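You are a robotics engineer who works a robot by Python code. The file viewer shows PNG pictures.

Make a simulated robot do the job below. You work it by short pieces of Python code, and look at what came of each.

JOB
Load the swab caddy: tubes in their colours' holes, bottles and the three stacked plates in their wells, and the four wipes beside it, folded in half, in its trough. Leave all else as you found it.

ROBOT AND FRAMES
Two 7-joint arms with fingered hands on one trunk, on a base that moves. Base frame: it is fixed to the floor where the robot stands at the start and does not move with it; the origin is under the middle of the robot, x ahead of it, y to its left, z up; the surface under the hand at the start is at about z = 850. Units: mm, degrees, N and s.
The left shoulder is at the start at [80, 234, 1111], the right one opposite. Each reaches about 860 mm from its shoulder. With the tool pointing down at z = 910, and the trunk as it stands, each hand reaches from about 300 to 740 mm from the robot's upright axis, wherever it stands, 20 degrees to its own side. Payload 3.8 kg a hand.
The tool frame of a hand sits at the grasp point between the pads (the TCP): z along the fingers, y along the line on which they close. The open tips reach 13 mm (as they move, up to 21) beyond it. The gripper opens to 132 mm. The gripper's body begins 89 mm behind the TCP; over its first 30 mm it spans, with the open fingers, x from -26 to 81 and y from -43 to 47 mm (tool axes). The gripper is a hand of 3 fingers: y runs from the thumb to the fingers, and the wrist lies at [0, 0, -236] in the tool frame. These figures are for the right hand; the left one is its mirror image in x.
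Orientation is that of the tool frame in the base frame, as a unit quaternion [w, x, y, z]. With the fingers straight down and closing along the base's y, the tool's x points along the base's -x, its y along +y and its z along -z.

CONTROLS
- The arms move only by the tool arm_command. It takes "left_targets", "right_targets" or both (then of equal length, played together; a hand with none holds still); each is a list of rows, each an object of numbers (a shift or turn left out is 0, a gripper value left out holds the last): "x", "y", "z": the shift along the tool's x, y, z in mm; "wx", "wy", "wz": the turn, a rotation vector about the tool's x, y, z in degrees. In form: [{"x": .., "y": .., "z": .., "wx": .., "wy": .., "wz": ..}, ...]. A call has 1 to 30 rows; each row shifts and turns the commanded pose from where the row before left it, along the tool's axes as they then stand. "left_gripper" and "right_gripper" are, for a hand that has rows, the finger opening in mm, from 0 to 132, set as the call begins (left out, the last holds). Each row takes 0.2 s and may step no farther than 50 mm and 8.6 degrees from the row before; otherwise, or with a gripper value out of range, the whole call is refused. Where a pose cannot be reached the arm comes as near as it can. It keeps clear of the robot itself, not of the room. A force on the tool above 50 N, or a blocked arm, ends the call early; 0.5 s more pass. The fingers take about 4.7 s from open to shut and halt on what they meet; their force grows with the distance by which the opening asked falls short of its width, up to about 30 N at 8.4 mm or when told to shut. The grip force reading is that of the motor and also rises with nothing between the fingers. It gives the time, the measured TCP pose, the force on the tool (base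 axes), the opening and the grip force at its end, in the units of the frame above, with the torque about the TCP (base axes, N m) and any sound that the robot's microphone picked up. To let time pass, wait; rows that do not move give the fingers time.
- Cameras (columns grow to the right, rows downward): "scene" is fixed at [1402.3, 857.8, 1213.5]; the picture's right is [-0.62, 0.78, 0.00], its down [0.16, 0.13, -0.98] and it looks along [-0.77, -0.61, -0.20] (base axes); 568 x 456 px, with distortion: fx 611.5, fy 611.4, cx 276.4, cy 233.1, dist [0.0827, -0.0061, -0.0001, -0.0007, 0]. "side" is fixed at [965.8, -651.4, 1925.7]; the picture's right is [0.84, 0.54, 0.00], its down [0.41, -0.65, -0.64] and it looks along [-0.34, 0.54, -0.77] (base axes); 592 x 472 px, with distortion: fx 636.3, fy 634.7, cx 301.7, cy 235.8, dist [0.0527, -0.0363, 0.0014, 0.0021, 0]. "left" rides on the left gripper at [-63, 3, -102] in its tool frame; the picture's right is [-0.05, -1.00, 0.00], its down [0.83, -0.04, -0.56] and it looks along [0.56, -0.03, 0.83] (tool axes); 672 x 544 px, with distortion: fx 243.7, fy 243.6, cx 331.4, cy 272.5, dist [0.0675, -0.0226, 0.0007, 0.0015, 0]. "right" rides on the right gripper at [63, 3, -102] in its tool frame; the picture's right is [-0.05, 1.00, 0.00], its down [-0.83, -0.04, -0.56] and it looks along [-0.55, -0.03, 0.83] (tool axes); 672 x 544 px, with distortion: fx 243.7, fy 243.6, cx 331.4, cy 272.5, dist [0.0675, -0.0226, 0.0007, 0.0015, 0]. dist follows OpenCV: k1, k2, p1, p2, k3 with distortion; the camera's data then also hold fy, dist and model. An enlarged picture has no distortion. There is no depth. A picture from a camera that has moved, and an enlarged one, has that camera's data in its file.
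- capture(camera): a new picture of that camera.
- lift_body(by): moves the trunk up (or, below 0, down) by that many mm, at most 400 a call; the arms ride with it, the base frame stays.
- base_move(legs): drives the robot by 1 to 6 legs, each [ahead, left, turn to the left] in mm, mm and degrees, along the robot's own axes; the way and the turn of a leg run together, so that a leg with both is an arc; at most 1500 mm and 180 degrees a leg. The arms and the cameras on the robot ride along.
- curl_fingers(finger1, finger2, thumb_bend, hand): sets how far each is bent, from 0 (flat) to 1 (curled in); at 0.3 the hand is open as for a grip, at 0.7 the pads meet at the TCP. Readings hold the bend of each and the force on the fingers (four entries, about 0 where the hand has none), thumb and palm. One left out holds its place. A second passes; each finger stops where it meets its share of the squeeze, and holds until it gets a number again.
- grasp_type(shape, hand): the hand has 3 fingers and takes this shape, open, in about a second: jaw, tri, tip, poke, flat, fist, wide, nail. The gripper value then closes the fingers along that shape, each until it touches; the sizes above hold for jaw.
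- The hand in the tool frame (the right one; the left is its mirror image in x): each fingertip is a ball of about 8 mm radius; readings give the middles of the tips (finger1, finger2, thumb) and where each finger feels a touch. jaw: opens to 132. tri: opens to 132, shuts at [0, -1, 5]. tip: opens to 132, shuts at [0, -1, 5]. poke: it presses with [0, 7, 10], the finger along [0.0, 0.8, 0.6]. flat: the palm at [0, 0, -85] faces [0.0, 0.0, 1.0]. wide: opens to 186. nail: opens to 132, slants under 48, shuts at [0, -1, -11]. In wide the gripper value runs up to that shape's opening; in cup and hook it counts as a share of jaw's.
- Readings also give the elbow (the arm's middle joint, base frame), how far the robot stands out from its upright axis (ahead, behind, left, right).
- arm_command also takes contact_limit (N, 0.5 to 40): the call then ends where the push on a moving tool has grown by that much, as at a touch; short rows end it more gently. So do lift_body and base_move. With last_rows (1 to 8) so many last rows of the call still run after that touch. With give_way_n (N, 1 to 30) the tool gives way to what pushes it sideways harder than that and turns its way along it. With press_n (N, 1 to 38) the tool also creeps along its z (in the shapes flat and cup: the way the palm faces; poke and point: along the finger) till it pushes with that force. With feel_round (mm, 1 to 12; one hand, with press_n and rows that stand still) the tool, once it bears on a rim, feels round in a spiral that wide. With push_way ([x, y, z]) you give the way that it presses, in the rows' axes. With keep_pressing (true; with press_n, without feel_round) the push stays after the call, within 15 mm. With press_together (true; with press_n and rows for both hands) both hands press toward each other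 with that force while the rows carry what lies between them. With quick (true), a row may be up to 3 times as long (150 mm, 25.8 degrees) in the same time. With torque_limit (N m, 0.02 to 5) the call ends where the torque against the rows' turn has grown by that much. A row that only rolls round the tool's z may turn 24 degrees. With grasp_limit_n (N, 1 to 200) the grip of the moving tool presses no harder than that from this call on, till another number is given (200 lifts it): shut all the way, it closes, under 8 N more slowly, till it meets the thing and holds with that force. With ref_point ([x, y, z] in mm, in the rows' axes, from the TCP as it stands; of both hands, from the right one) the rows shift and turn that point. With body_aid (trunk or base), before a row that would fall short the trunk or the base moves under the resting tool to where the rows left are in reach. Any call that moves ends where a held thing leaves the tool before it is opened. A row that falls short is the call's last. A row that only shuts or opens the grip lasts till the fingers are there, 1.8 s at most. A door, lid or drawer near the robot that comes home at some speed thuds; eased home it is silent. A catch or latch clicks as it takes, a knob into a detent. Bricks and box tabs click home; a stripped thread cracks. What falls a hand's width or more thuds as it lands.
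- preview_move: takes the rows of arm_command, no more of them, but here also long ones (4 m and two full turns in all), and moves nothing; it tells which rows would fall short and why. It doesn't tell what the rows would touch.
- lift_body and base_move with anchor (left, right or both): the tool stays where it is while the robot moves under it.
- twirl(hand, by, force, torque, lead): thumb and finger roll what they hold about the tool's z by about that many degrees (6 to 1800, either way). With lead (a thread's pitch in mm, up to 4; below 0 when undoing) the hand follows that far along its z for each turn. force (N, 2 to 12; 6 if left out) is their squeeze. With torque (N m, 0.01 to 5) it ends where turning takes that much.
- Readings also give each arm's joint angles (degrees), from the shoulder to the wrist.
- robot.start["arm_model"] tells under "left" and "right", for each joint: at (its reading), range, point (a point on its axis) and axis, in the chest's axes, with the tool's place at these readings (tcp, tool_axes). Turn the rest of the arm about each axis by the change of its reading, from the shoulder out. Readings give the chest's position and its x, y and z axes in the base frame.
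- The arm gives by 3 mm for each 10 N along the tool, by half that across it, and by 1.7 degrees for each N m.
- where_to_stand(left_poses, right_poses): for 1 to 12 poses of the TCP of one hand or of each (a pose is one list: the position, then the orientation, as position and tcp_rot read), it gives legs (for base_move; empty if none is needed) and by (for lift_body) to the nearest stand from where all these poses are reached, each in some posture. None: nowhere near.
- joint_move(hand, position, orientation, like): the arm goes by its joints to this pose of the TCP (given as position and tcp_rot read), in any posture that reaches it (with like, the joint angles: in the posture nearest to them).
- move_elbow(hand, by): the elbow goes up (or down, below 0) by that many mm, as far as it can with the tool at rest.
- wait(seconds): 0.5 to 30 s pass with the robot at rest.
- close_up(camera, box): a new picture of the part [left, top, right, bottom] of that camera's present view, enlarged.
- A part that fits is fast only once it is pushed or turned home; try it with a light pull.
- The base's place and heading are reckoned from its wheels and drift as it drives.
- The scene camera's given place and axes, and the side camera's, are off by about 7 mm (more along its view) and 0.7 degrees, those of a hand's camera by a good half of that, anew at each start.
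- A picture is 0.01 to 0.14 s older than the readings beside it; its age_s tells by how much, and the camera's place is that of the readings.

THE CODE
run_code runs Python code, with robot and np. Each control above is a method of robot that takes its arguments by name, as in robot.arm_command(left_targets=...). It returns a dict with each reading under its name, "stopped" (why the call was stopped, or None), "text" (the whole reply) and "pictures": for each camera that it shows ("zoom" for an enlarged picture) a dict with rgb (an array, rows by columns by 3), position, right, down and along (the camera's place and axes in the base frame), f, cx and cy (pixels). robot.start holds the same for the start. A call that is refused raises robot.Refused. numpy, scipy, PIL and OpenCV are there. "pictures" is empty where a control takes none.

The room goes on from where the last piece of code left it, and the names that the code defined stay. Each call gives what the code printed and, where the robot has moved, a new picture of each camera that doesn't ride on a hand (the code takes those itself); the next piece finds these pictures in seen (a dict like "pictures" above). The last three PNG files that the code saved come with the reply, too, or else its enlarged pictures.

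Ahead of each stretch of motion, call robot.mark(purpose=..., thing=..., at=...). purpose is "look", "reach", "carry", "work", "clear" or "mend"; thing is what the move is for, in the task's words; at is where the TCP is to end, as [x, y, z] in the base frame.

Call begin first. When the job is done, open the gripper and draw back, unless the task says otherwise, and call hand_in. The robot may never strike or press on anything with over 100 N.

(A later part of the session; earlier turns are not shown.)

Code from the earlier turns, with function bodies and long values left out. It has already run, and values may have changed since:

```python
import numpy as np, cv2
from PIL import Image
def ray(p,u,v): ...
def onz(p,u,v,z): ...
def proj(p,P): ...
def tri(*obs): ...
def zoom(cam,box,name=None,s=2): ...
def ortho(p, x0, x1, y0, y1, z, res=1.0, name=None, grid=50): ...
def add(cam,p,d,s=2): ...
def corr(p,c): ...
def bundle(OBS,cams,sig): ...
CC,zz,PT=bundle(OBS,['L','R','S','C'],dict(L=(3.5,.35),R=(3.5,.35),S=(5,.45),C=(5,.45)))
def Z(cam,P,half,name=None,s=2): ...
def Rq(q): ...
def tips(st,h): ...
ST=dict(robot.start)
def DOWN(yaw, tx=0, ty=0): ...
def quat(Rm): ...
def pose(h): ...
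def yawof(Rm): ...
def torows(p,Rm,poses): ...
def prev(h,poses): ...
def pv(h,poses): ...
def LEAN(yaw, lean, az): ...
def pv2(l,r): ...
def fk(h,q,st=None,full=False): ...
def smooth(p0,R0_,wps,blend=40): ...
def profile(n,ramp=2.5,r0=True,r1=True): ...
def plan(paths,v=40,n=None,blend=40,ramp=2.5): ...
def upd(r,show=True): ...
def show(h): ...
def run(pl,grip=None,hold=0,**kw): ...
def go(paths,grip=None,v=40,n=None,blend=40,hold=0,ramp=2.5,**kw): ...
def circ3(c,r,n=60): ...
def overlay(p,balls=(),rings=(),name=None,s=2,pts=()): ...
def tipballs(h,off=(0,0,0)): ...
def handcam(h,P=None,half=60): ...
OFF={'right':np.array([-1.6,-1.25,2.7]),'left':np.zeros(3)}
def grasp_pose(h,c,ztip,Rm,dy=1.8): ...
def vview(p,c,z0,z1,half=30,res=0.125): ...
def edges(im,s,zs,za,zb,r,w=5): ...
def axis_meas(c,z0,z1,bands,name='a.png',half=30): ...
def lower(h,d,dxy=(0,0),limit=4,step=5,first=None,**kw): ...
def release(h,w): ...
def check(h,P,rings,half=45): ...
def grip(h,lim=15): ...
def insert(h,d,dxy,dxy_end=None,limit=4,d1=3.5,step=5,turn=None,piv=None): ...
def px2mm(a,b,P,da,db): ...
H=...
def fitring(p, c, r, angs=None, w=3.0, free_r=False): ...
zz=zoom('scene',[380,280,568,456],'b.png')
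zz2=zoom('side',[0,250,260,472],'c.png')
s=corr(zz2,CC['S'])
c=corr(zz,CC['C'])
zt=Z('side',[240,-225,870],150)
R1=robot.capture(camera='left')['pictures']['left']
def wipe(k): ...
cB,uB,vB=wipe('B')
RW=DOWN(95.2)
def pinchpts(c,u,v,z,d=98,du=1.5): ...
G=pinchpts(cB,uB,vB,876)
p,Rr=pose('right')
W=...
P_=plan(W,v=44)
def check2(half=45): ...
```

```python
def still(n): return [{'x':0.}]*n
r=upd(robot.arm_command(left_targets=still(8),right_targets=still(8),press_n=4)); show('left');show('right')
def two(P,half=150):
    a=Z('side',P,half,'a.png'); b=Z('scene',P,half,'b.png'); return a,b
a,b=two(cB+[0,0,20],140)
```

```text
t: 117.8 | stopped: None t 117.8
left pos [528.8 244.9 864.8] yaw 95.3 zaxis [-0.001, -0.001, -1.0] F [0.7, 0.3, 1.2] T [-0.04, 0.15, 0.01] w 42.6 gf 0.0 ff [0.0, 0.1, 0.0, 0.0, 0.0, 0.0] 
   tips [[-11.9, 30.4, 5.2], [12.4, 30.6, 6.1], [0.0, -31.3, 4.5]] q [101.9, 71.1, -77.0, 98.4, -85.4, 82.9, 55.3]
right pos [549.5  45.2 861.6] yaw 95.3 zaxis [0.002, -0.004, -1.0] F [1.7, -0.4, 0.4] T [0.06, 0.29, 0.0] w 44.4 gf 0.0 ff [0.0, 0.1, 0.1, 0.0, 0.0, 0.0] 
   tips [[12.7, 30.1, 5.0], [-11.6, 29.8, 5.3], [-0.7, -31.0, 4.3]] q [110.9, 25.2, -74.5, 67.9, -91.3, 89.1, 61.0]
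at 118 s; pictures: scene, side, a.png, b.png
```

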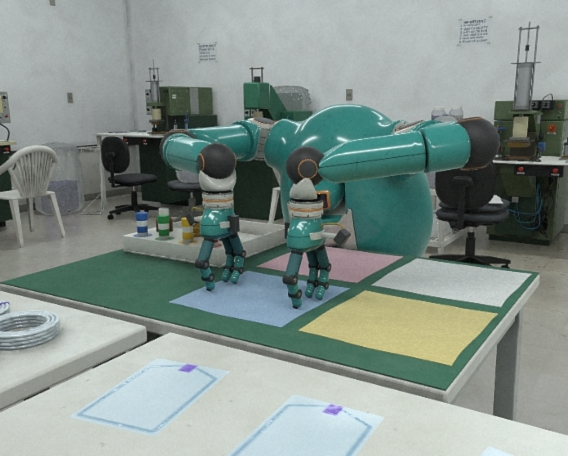

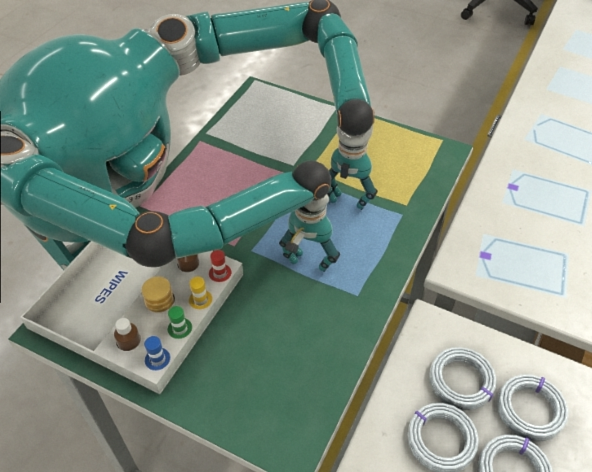

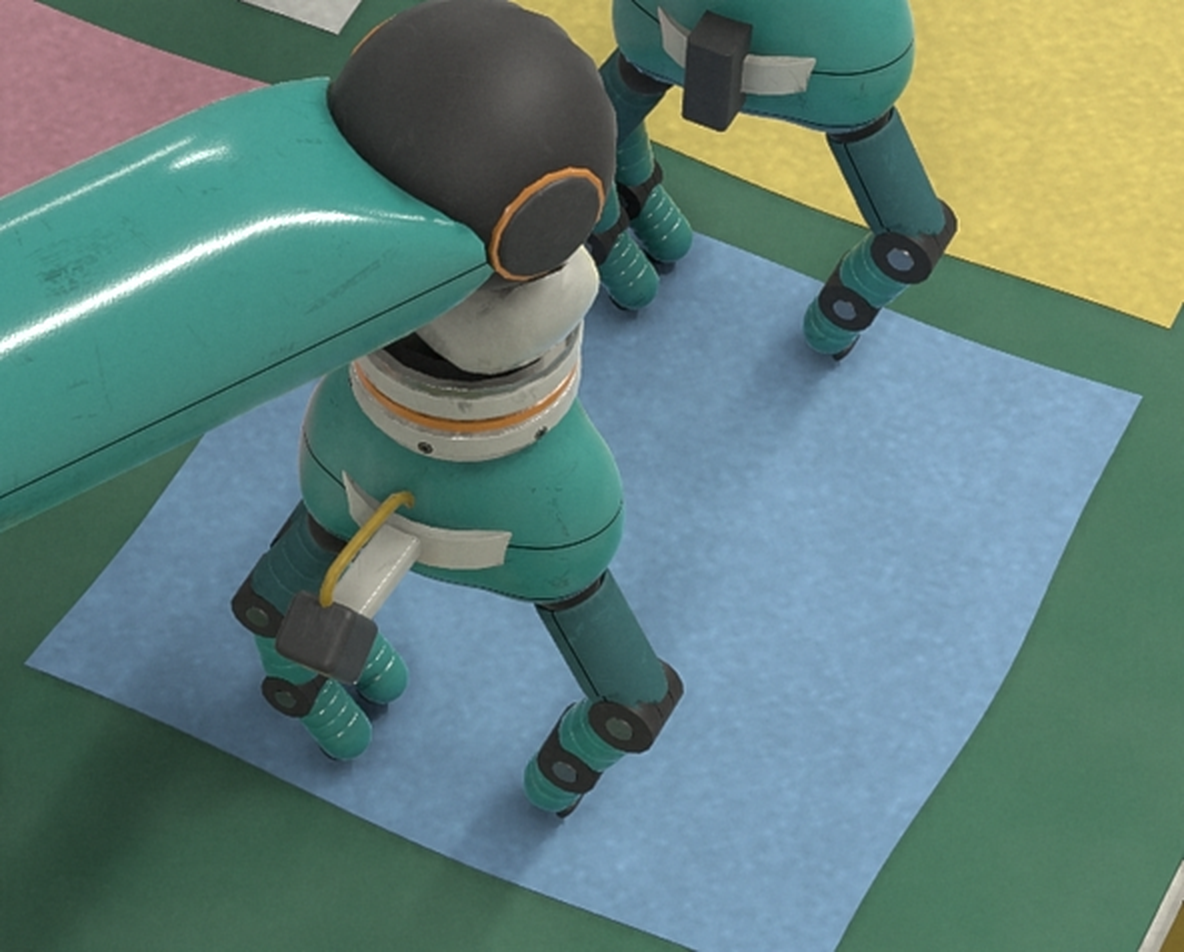

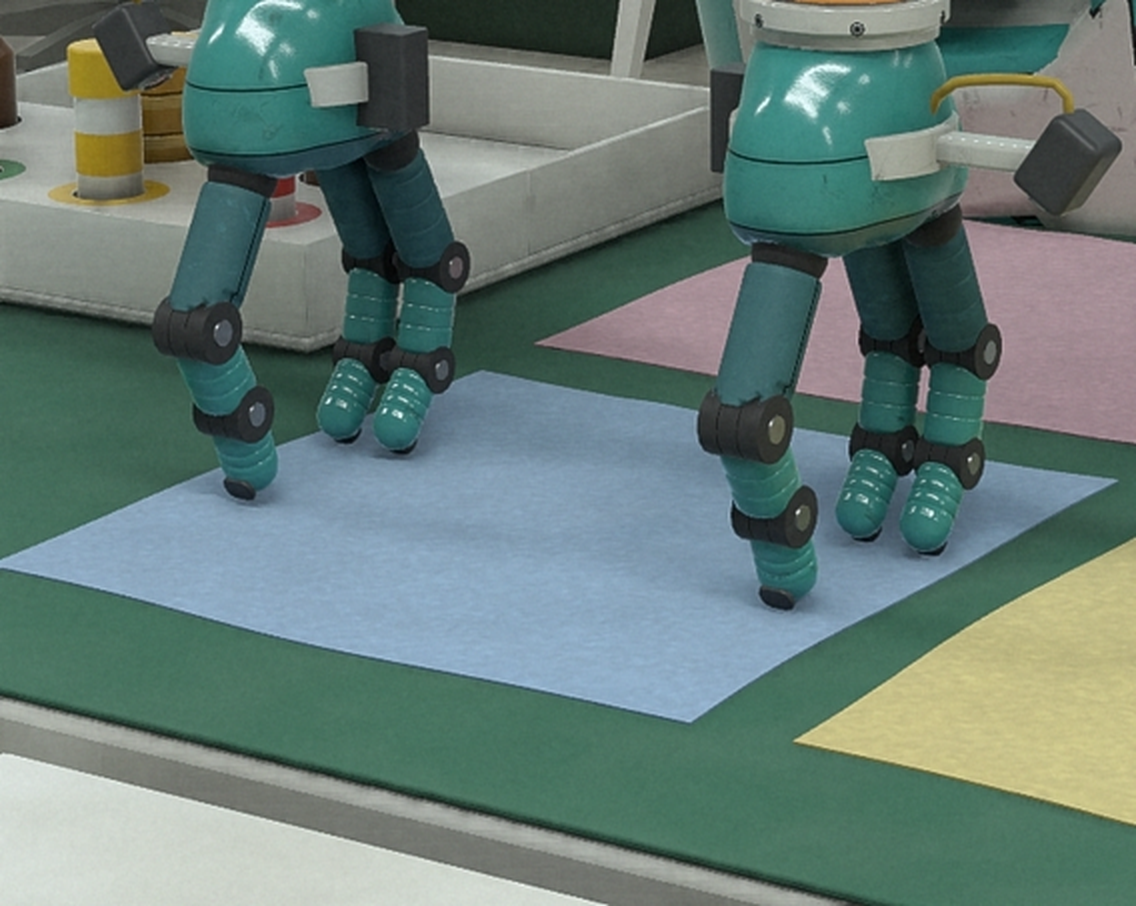

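```python
print(r['text'])
```

```text
t: 117.8
left_position: [528.8, 244.9, 864.8]
left_tcp_rot: [0.001, 0.739, -0.674, 0.0]
left_force: [0.7, 0.3, 1.2]
left_mean force: [0.38, 0.3, 0.37]
left_wrist_torque: [-0.04, 0.15, 0.01]
left_gripper_width: 42.6
left_grasp_force: 0.0
left_shape: jaw
left_bend: [0.57, 0.56, 0.57]
left_finger forces: [0.0, 0.1, 0.0, 0.0, 0.0, 0.0]
left_fingertips: [[-11.9, 30.4, 5.2], [12.4, 30.6, 6.1], [0.0, -31.3, 4.5]]
left_joint angles: [101.9, 71.1, -77.0, 98.4, -85.4, 82.9, 55.3]
left_elbow: [317.2, 453.1, 1135.8]
right_position: [549.5, 45.2, 861.6]
right_tcp_rot: [0.001, 0.739, -0.674, 0.002]
right_force: [1.7, -0.4, 0.4]
right_mean force: [1.53, -0.4, 0.59]
right_wrist_torque: [0.06, 0.29, 0.0]
right_gripper_width: 44.4
right_grasp_force: 0.0
right_shape: jaw
right_bend: [0.57, 0.57, 0.56]
right_finger forces: [0.0, 0.1, 0.1, 0.0, 0.0, 0.0]
right_fingertips: [[12.7, 30.1, 5.0], [-11.6, 29.8, 5.3], [-0.7, -31.0, 4.3]]
right_joint angles: [110.9, 25.2, -74.5, 67.9, -91.3, 89.1, 61.0]
right_elbow: [402.0, -213.9, 1103.8]
left joints allow a turn about the tool's z of: [220.0, -110.0]
right joints allow a turn about the tool's z of: [110.0, -230.0]
trunk travel left (down, up): [-402.0, 80.0]
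robot x, y, heading: [2.2, -0.6, 0.1]
stands out: [620.0, 280.0, 520.0, 310.0]
chest position: [33.0, -0.1, 1102.7]
chest axes: [[0.9165, 0.0, -0.4001], [0.0, 1.0, 0.0], [0.4001, 0.0, 0.9165]]
at 118 s; pictures: none, as the robot has not moved
```

```python
r=upd(robot.arm_command(left_targets=still(5),right_targets=still(5),press_n=4)); show('left');show('right')
if min(ST['left_force'][2],ST['right_force'][2])>2:
    robot.mark(purpose='work',thing='blue wipe',at=ST['right_position'])
    r=upd(robot.arm_command(left_targets=still(9),right_targets=still(9),left_gripper=0,right_gripper=0,press_n=4,grasp_limit_n=20)); show('left');show('right')
a,b=two(cB+[0,0,20],140)
```

```text
t: 119.3 | stopped: None t 119.3
left pos [528.5 244.6 864. ] yaw 95.3 zaxis [-0.003, -0.003, -1.0] F [0.0, 1.0, 3.7] T [-0.08, 0.18, -0.02] w 43.2 gf 0.0 ff [0.0, 0.0, 0.0, 0.0, 0.0, 0.0] 
   tips [[-12.0, 29.5, 5.9], [12.0, 30.0, 5.8], [0.0, -31.3, 4.5]] q [101.8, 71.0, -77.0, 98.2, -85.3, 82.9, 55.2]
right pos [549.3  45.3 860.4] yaw 95.3 zaxis [0.002, -0.004, -1.0] F [1.8, -0.5, 3.9] T [0.02, 0.29, 0.0] w 44.6 gf 0.0 ff [0.0, 0.0, 0.0, 0.1, 0.1, 0.0] 
   tips [[12.7, 30.1, 5.0], [-11.6, 29.8, 5.3], [-0.7, -31.0, 4.3]] q [110.8, 25.1, -74.5, 67.8, -91.3, 89.1, 60.9]
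t: 123.7 | stopped: None t 123.7
left pos [528.4 244.  864.2] yaw 95.3 zaxis [0.0, -0.003, -1.0] F [0.3, -0.1, 3.8] T [-0.05, 0.09, -0.01] w 2.1 gf 19.8 ff [0.0, 0.1, 0.0, 0.1, 0.0, 0.0] 
   tips [[-12.2, 12.9, 1.9], [12.1, 10.3, 4.8], [0.3, 0.2, 1.3]] q [101.8, 71.0, -77.0, 98.5, -85.5, 82.8, 55.4]
right pos [548.8  46.8 861.5] yaw 95.4 zaxis [0.003, 0.0, -1.0] F [1.2, 1.4, 4.2] T [0.15, 0.21, 0.02] w 1.8 gf 20.0 ff [0.0, 0.1, 0.0, 0.0, 0.0, 0.0] 
   tips [[12.1, 9.9, 0.3], [-12.3, -2.1, 3.7], [-0.1, -2.7, 1.3]] q [110.9, 25.1, -74.4, 68.0, -91.3, 88.9, 61.0]
at 124 s; pictures: scene, side, a.png, b.png
```

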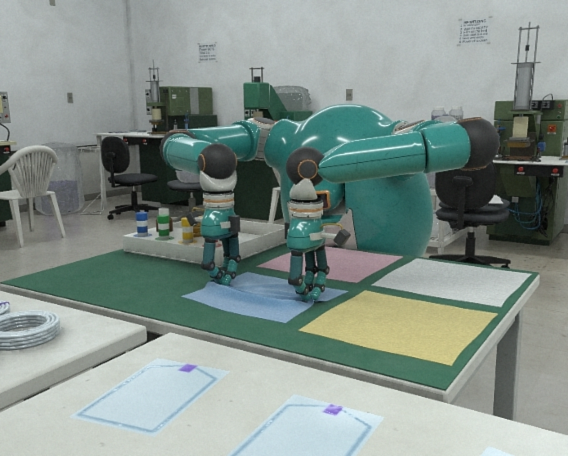

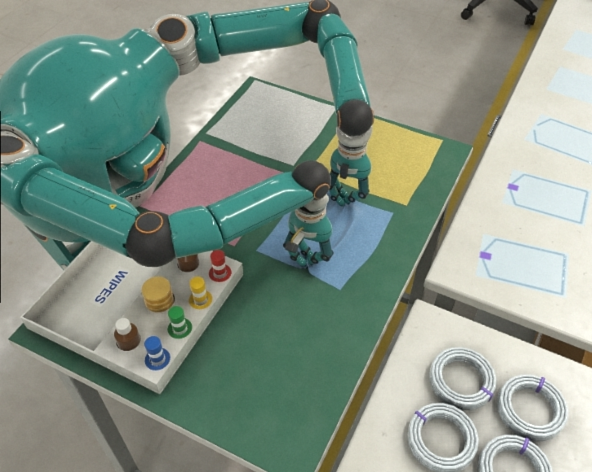

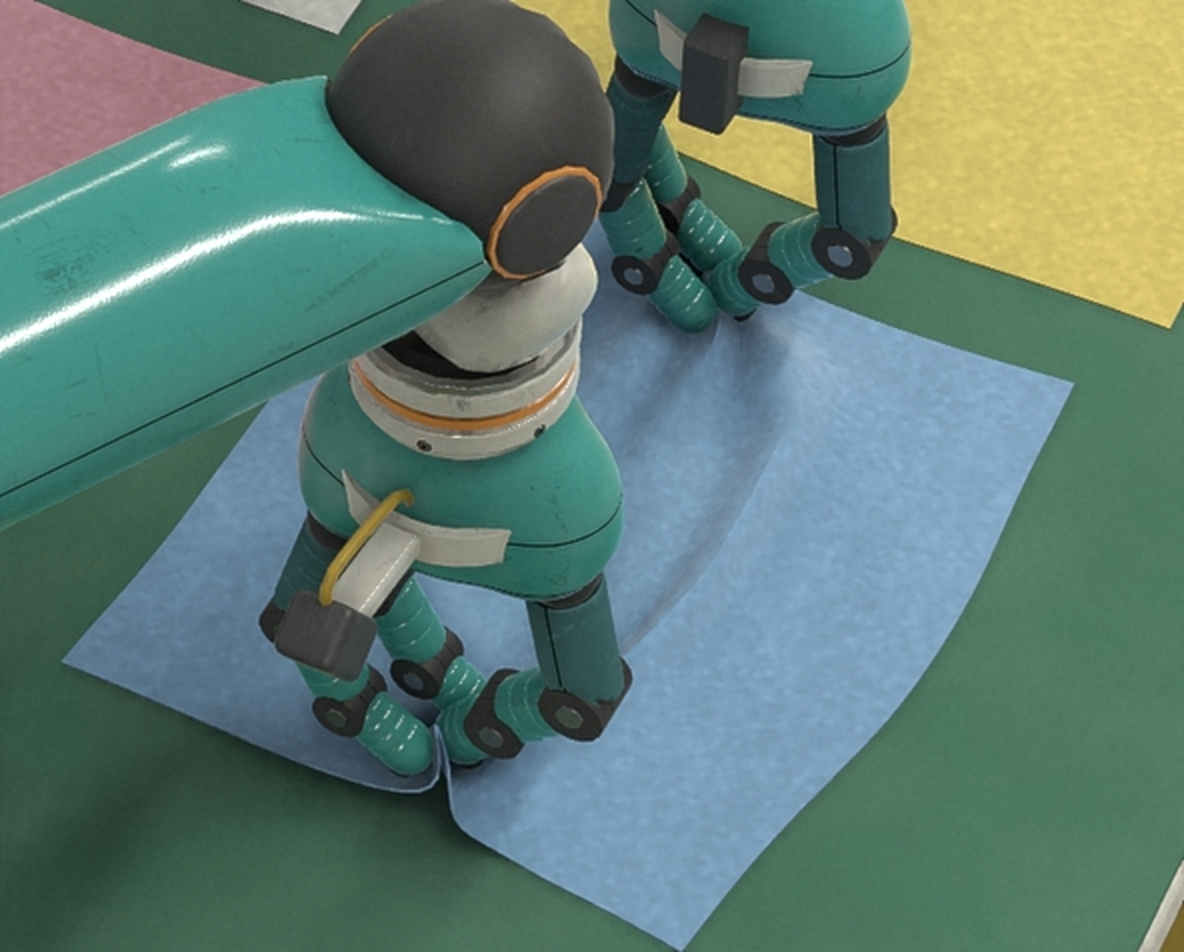

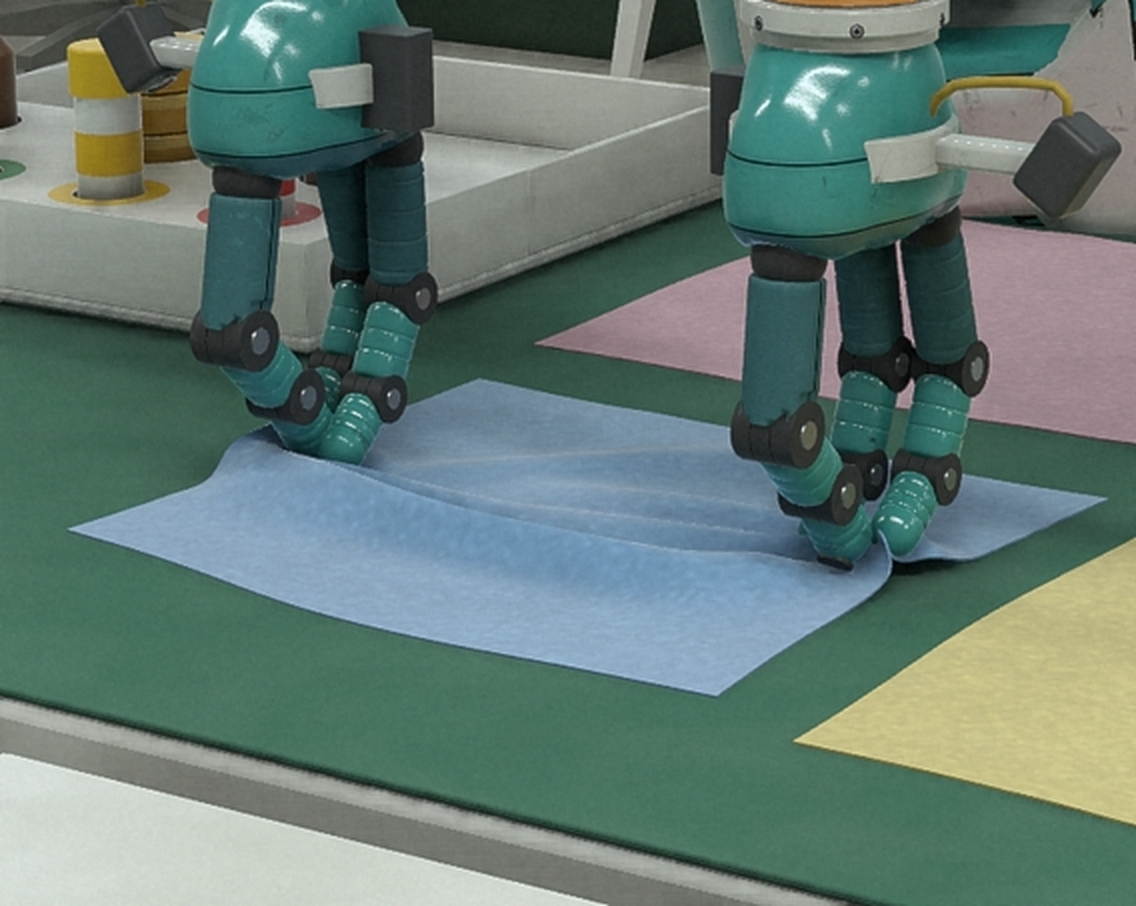

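```python
for h,n in(('left','c.png'),('right','d.png')):
    c=handcam(h,pose(h)[0],110); Image.fromarray(c['rgb']).save(n)
Image.fromarray(np.hstack([np.array(Image.open('c.png')),np.array(Image.open('d.png'))])).save('c.png')
robot.mark(purpose='carry',thing='blue wipe',at=[300,-320,1020])
def both(dzs,**kw):
    return run({h:[(pose(h)[0]+np.array(d,float),pose(h)[1]) for d in dzs] for h in('left','right')},**kw)
both([[0,0,z] for z in(5,13,23,36,52,70,90,110,128,143,154,160)])
a,b=two(cB+[0,0,110],150)
```

```text
t: 126.5 | stopped: None t 126.5
left pos [ 528.7  244.1 1022.9] yaw 95.3 zaxis [0.0, -0.003, -1.0] F [0.7, -0.4, -0.1] T [-0.06, 0.09, -0.01] w 0.0 gf 20.3 ff [0.1, 0.1, 0.0, 0.0, 0.1, 0.1] 
   tips [[-11.9, 12.9, 3.7], [11.5, 2.6, 4.3], [0.7, 4.6, 0.1]] q [115.6, 72.2, -69.5, 92.2, -75.7, 101.2, 53.4]
right pos [ 549.5   46.2 1020.2] yaw 95.2 zaxis [0.003, -0.006, -1.0] F [1.2, 0.5, 0.5] T [0.07, 0.23, 0.01] w 0.2 gf 19.9 ff [0.0, 0.0, 0.0, 0.1, 0.0, 0.0] 
   tips [[12.3, 10.7, 1.5], [-12.2, -2.9, 3.9], [-0.7, -1.0, 0.5]] q [124.9, 26.2, -68.3, 60.7, -83.0, 102.6, 58.1]
at 127 s; pictures: scene, side, c.png, a.png, b.png
```

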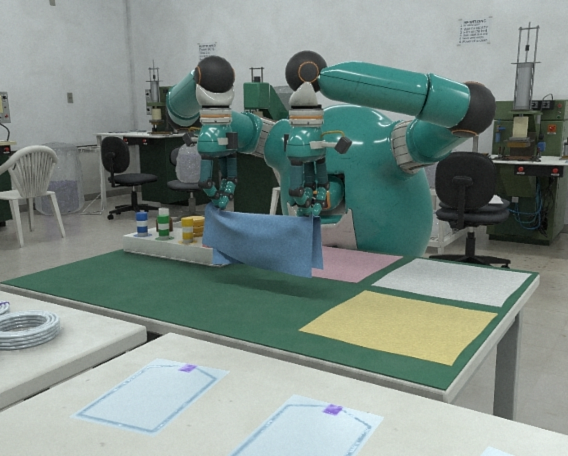

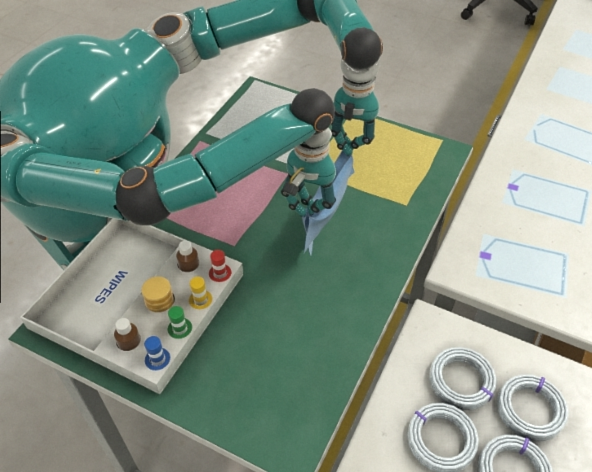

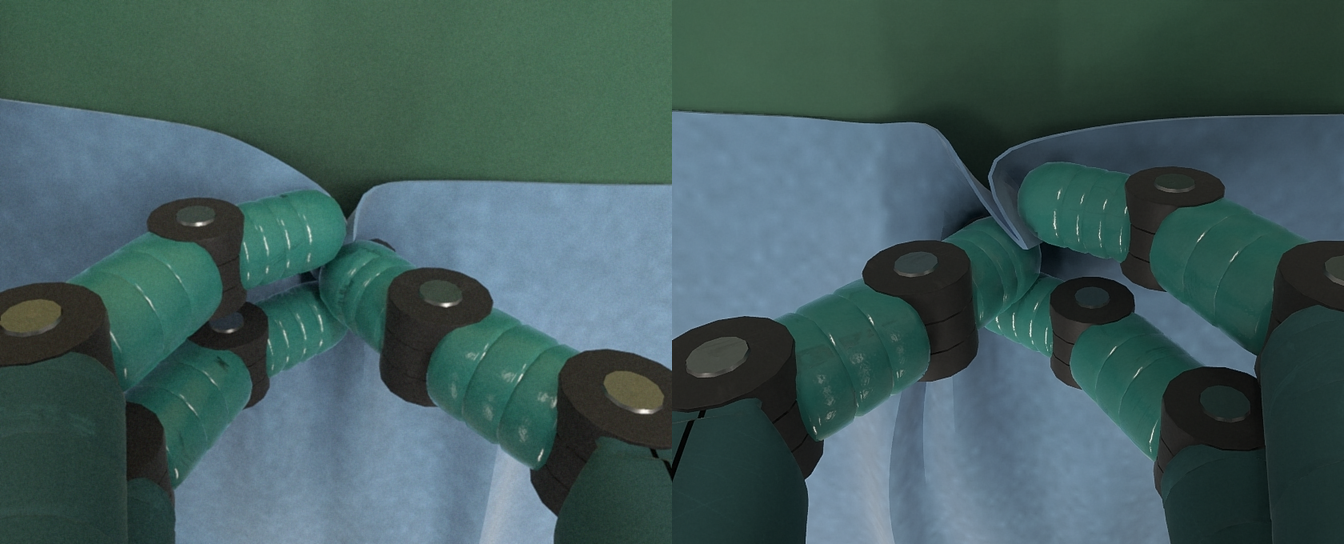

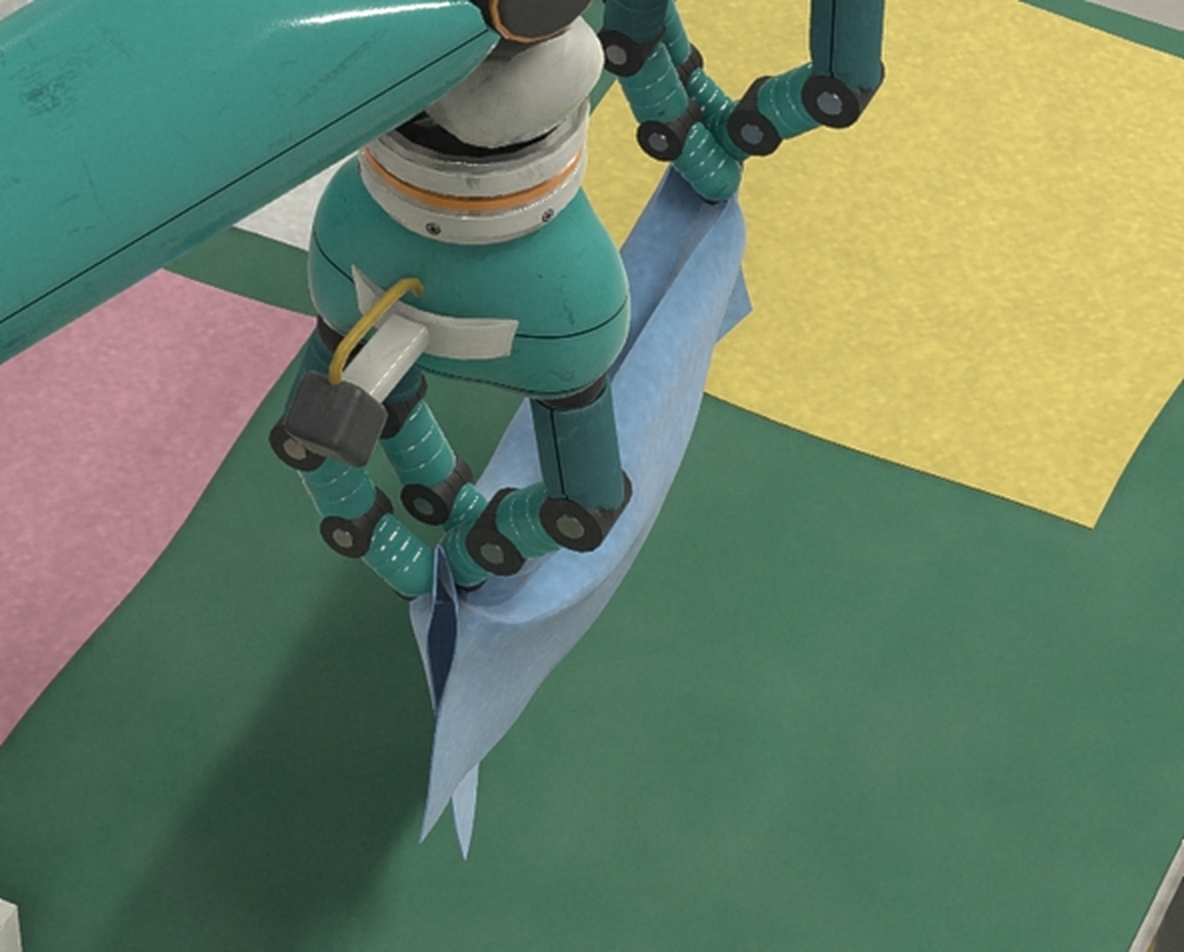

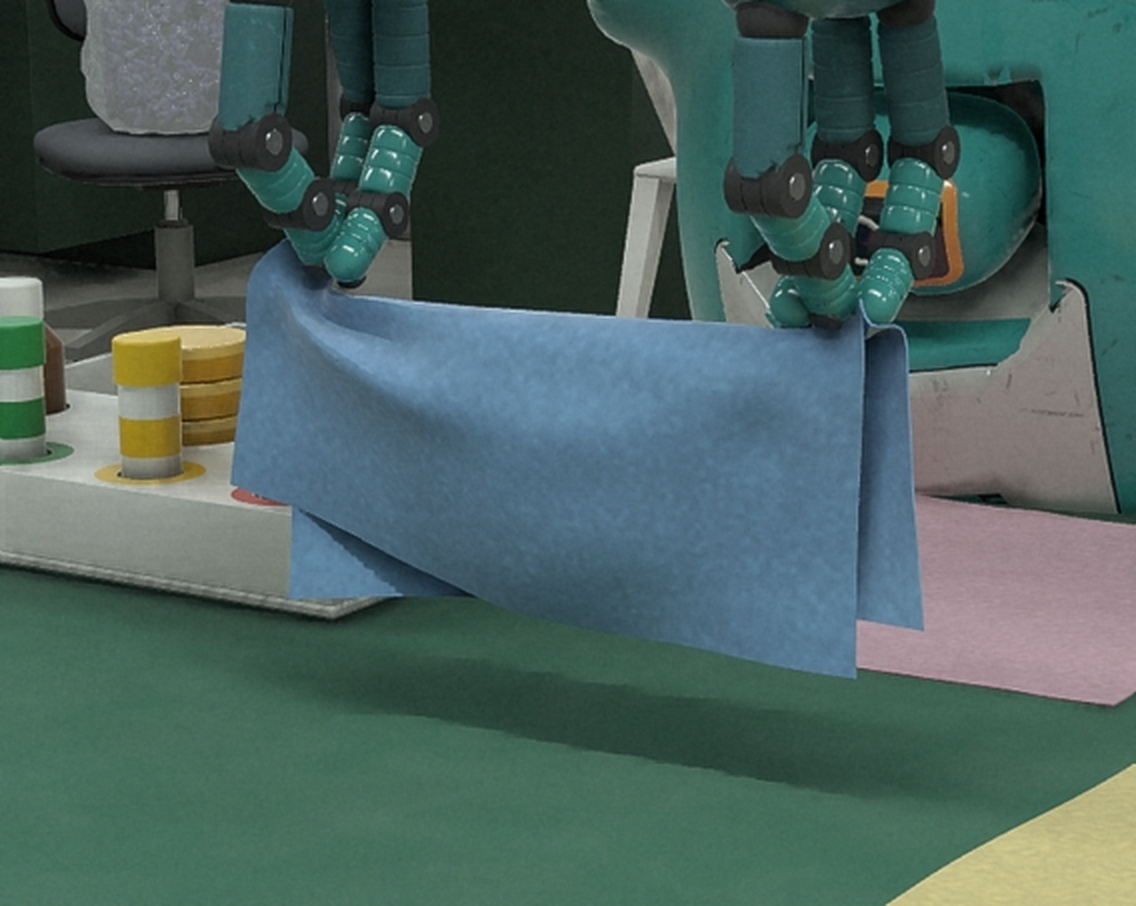

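```python
def T2(a,b,ua,ub): 
    X,res=tri((a,(ua[0]+.5)/2-.5,(ua[1]+.5)/2-.5),(b,(ub[0]+.5)/2-.5,(ub[1]+.5)/2-.5)); print(X,res); return X
T2(a,b,(421,842),(231,486));T2(a,b,(466,859),(289,598));T2(a,b,(752,310),(857,678));T2(a,b,(441,546),(288,241));
l=robot.capture(camera='left')['pictures']['left']; rr=robot.capture(camera='right')['pictures']['right']
l=handcam('left',pose('left')[0]+[0,0,-30],90); rr=handcam('right',pose('right')[0]+[0,0,-30],90)
Image.fromarray(np.hstack([l['rgb'],rr['rgb']])).save('c.png')
Z('side',[545,30,980],70,'a.png');Z('scene',[527,250,980],70,'b.png');
```

```text
[557.5   6.5 934.6] [0.3, 0.3]
[557.5  32.9 898.1] [0.1, 0.1]
[530.8 265.2 912.4] [12.4, 12.4]
[ 548.    34.6 1026.6] [5.8, 5.8]
at 127 s; pictures: c.png, a.png, b.png
```

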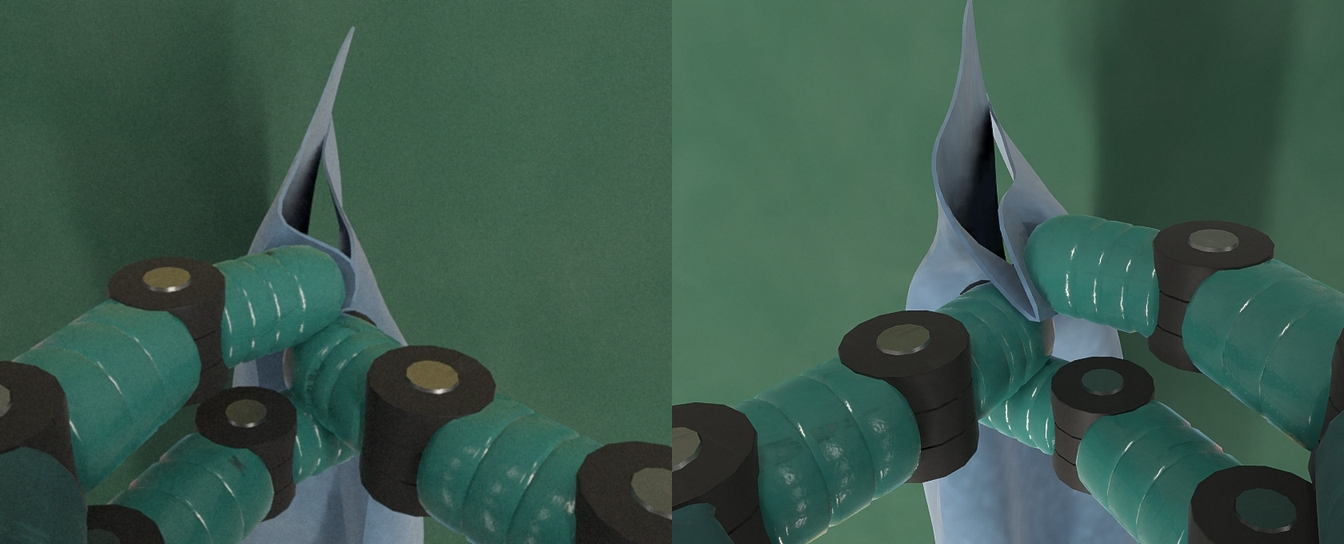

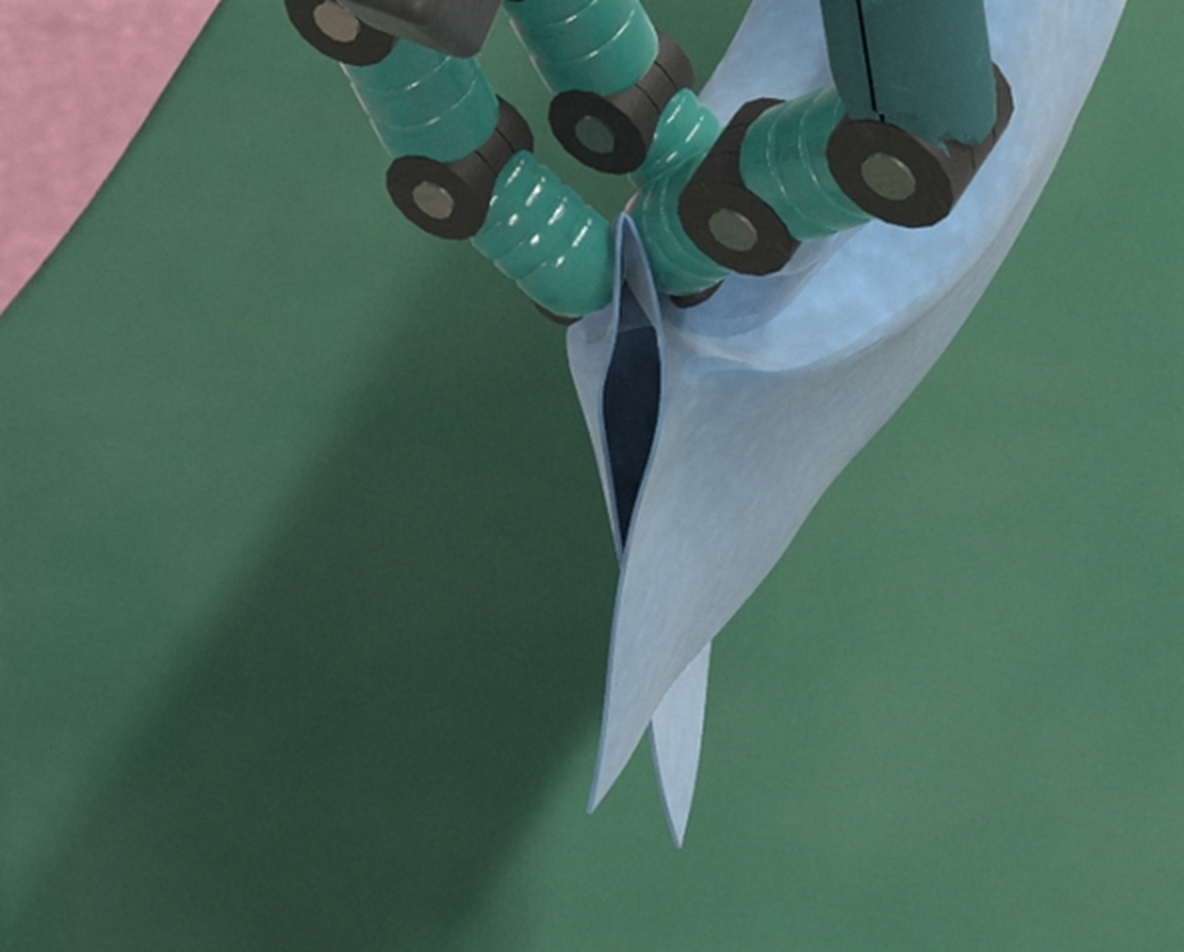

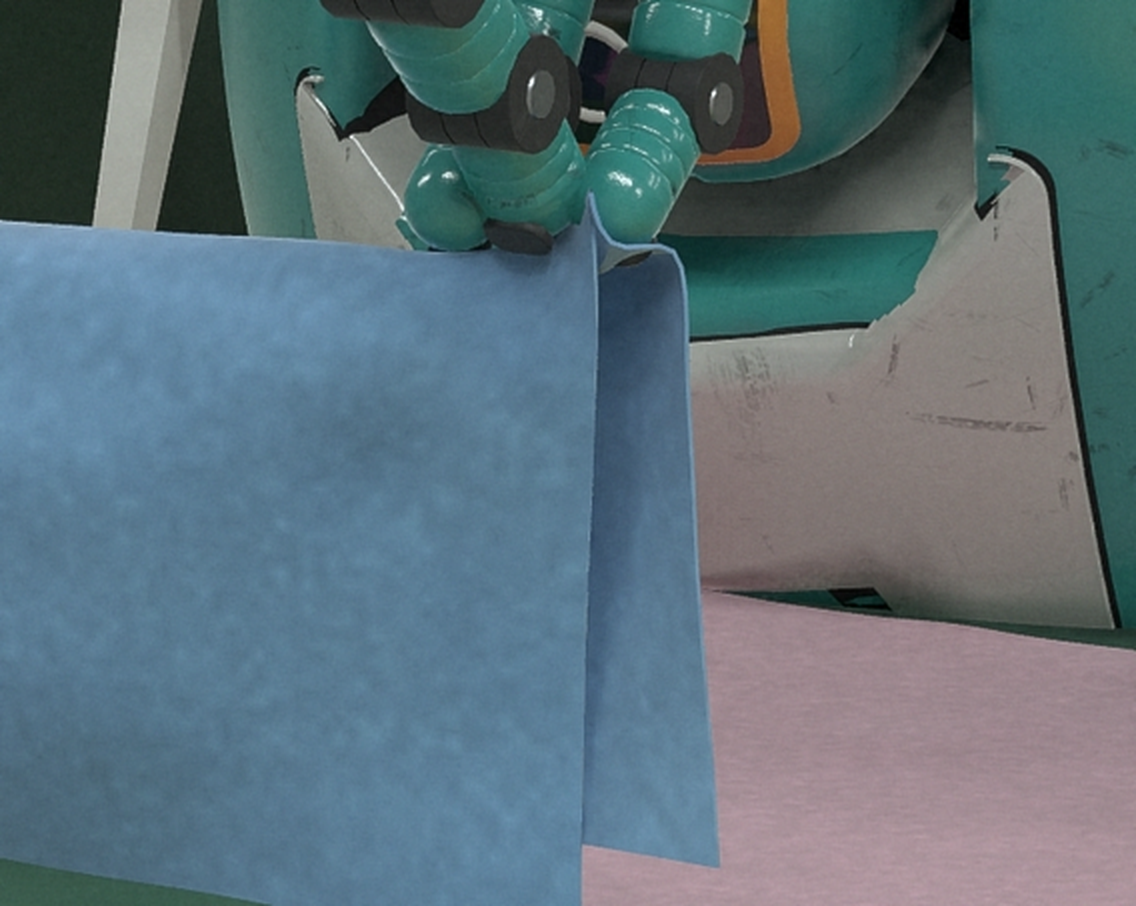

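```python
print(ST['t'])
TU=np.array([0.9947,0.1028,0]); TV=np.array([-0.1028,0.9947,0]); TO=np.array([161.1,-231.6,0])
def TR(s,t,z): return TO+TU*s+TV*t+np.array([0,0,z])
def toTR(P): P=np.array(P,float); return np.array([(P-TO)@TU,(P-TO)@TV,P[2]])
robot.mark(purpose='carry',thing='blue wipe',at=[320,-315,1000])
r=upd(robot.base_move(legs=[[-220,0,0]])); print(r['text'])
zz=zoom('side',[0,100,300,400],'a.png'); two(np.array([315,142,960.]),150);
l=robot.capture(camera='left')['pictures']['left']; rr=robot.capture(camera='right')['pictures']['right']
Image.fromarray(np.hstack([l['rgb'],rr['rgb']])).save('c.png')
```

```text
126.5
t: 129.6 | stopped: None t 129.6
t: 129.6
left_position: [307.0, 246.4, 1022.4]
left_tcp_rot: [0.002, 0.74, -0.672, 0.001]
left_force: [0.4, -0.6, 0.2]
left_wrist_torque: [-0.04, 0.03, -0.01]
left_gripper_width: 0.0
left_grasp_force: 20.2
left_shape: jaw
left_bend: [0.68, 0.72, 0.7]
left_finger forces: [0.0, 0.1, 0.0, 0.0, 0.0, 0.0]
left_fingertips: [[-11.9, 12.9, 3.7], [11.5, 2.6, 4.3], [0.7, 4.6, 0.1]]
left_joint angles: [115.6, 72.2, -69.5, 92.2, -75.7, 101.2, 53.4]
left_elbow: [90.9, 442.9, 1193.9]
right_position: [328.9, 48.4, 1019.8]
right_tcp_rot: [0.0, 0.74, -0.673, 0.002]
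right_force: [1.3, 0.8, 0.4]
right_wrist_torque: [0.02, 0.24, 0.01]
right_gripper_width: 0.2
right_grasp_force: 20.0
right_shape: jaw
right_bend: [0.7, 0.74, 0.74]
right_finger forces: [0.1, 0.1, 0.0, 0.1, 0.1, 0.1]
right_fingertips: [[12.3, 10.7, 1.5], [-12.2, -2.9, 3.9], [-0.7, -1.0, 0.5]]
right_joint angles: [124.9, 26.2, -68.3, 60.7, -83.0, 102.5, 58.1]
right_elbow: [173.0, -197.0, 1189.0]
trunk travel left (down, up): [-402.0, 80.0]
robot x, y, heading: [-221.0, -0.5, 0.4]
stands out: [600.0, 280.0, 510.0, 300.0]
chest position: [-187.7, -0.4, 1102.7]
chest axes: [[0.9163, 0.0046, -0.4005], [-0.0051, 1.0, 0.0], [0.4005, 0.002, 0.9163]]
at 131 s; pictures: scene, side, a.png, b.png, c.png
```

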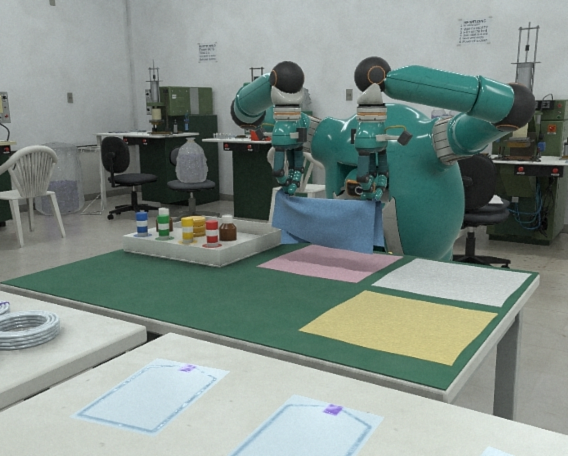

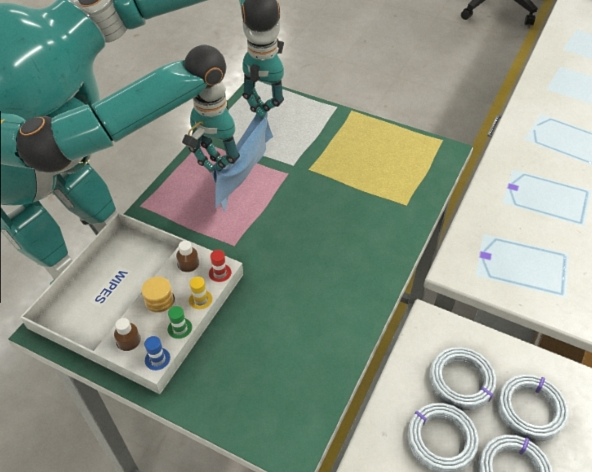

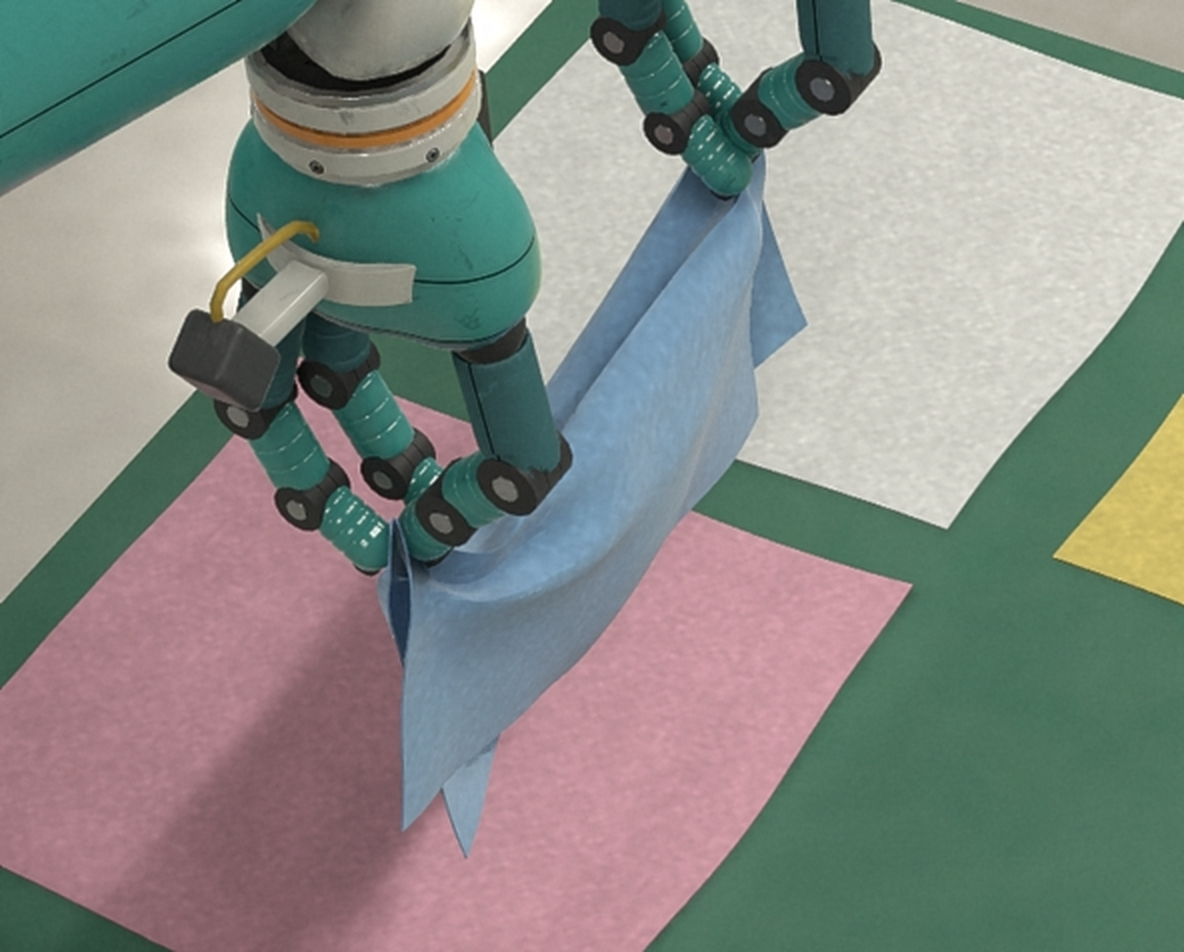

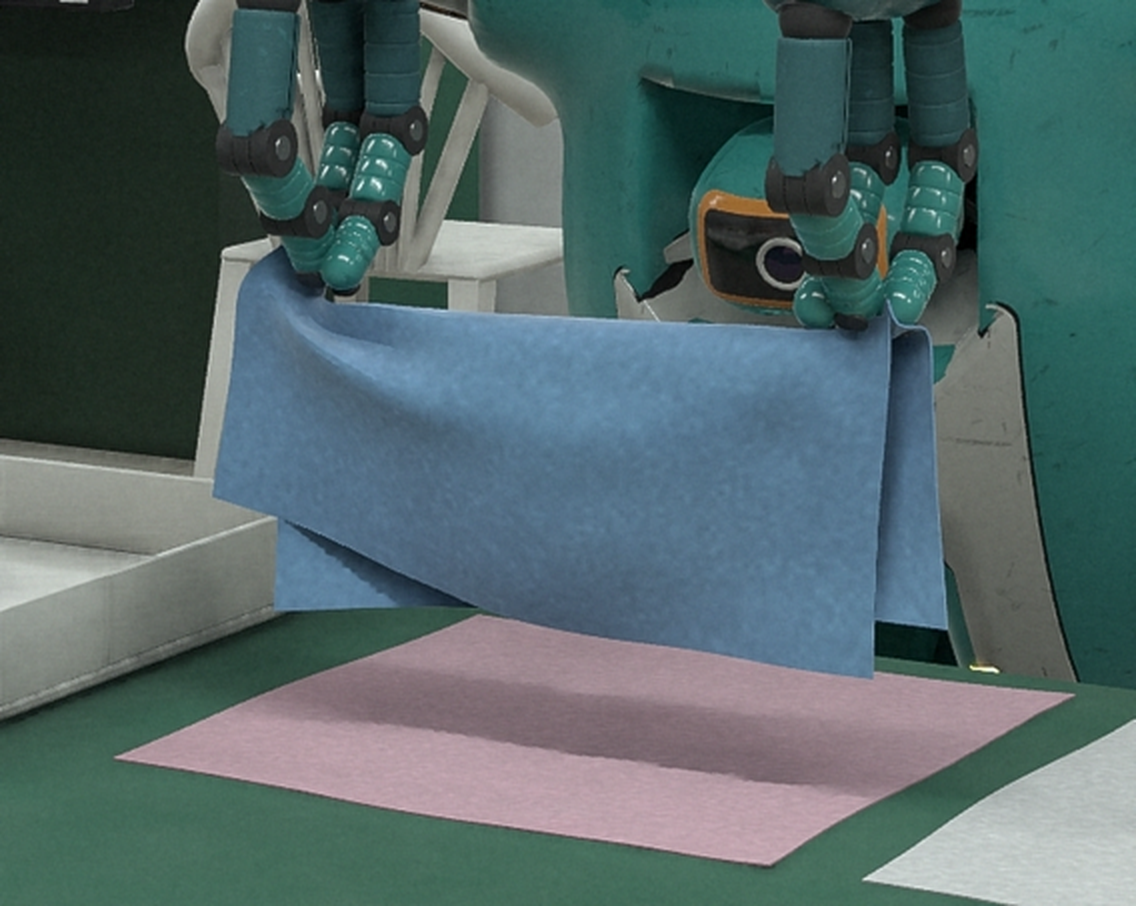

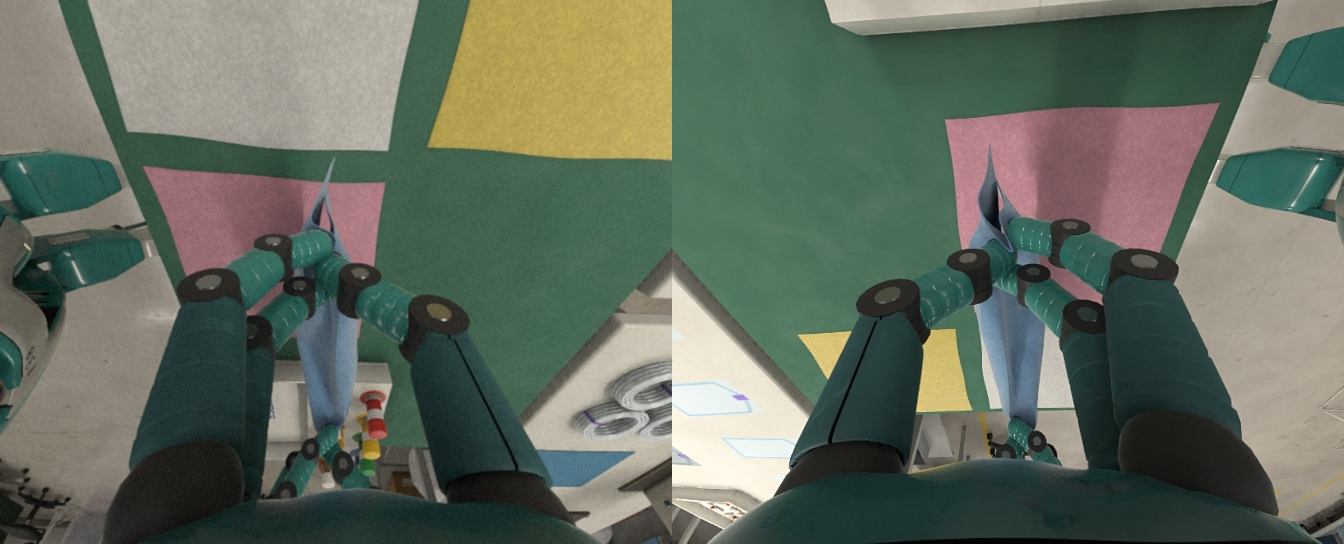

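```python
a=Z('side',[315,142,960.],150); b=Z('scene',[315,142,960.],150)
K={'fr':T2(a,b,(403,830),(213,496)),'nr':T2(a,b,(467,858),(273,610)),'nl':T2(a,b,(806,324),(948,630)),'fl':T2(a,b,(758,415),(873,679))}
mid=(pose('left')[0]+OFF['left']+pose('right')[0]+OFF['right'])/2; print(mid)
for k in K: d=K[k]-mid; print(k,np.array([d@TU,d@TV,d[2]]))
ck=check2()
zz=corr(zoom('side',[0,140,170,300],'c.png'),CC['S'])
```

```text
[338.6   8.7 935. ] [0.1, 0.1]
[338.6  34.8 897.9] [0.0, 0.0]
[302.4 276.2 917.8] [0.2, 0.2]
[300.6 248.8 897.3] [0.0, 0.0]
[ 316.4  144.7 1021.8]
fr [   8.1 -137.5  -86.9]
nr [  10.8 -111.6 -124. ]
nl [  -0.4  132.3 -104. ]
fl [  -5.1  105.2 -124.6]
left [[272.0, 200.0], [259.0, 290.0], [277.0, 236.0]] [[961.0, 245.0], [831.0, 246.0], [886.0, 228.0]]
right [[217.0, 276.0], [349.0, 227.0], [307.0, 248.0]] [[854.0, 230.0], [924.0, 260.0], [879.0, 237.0]]
at 131 s; pictures: a.png, b.png, c.png
```

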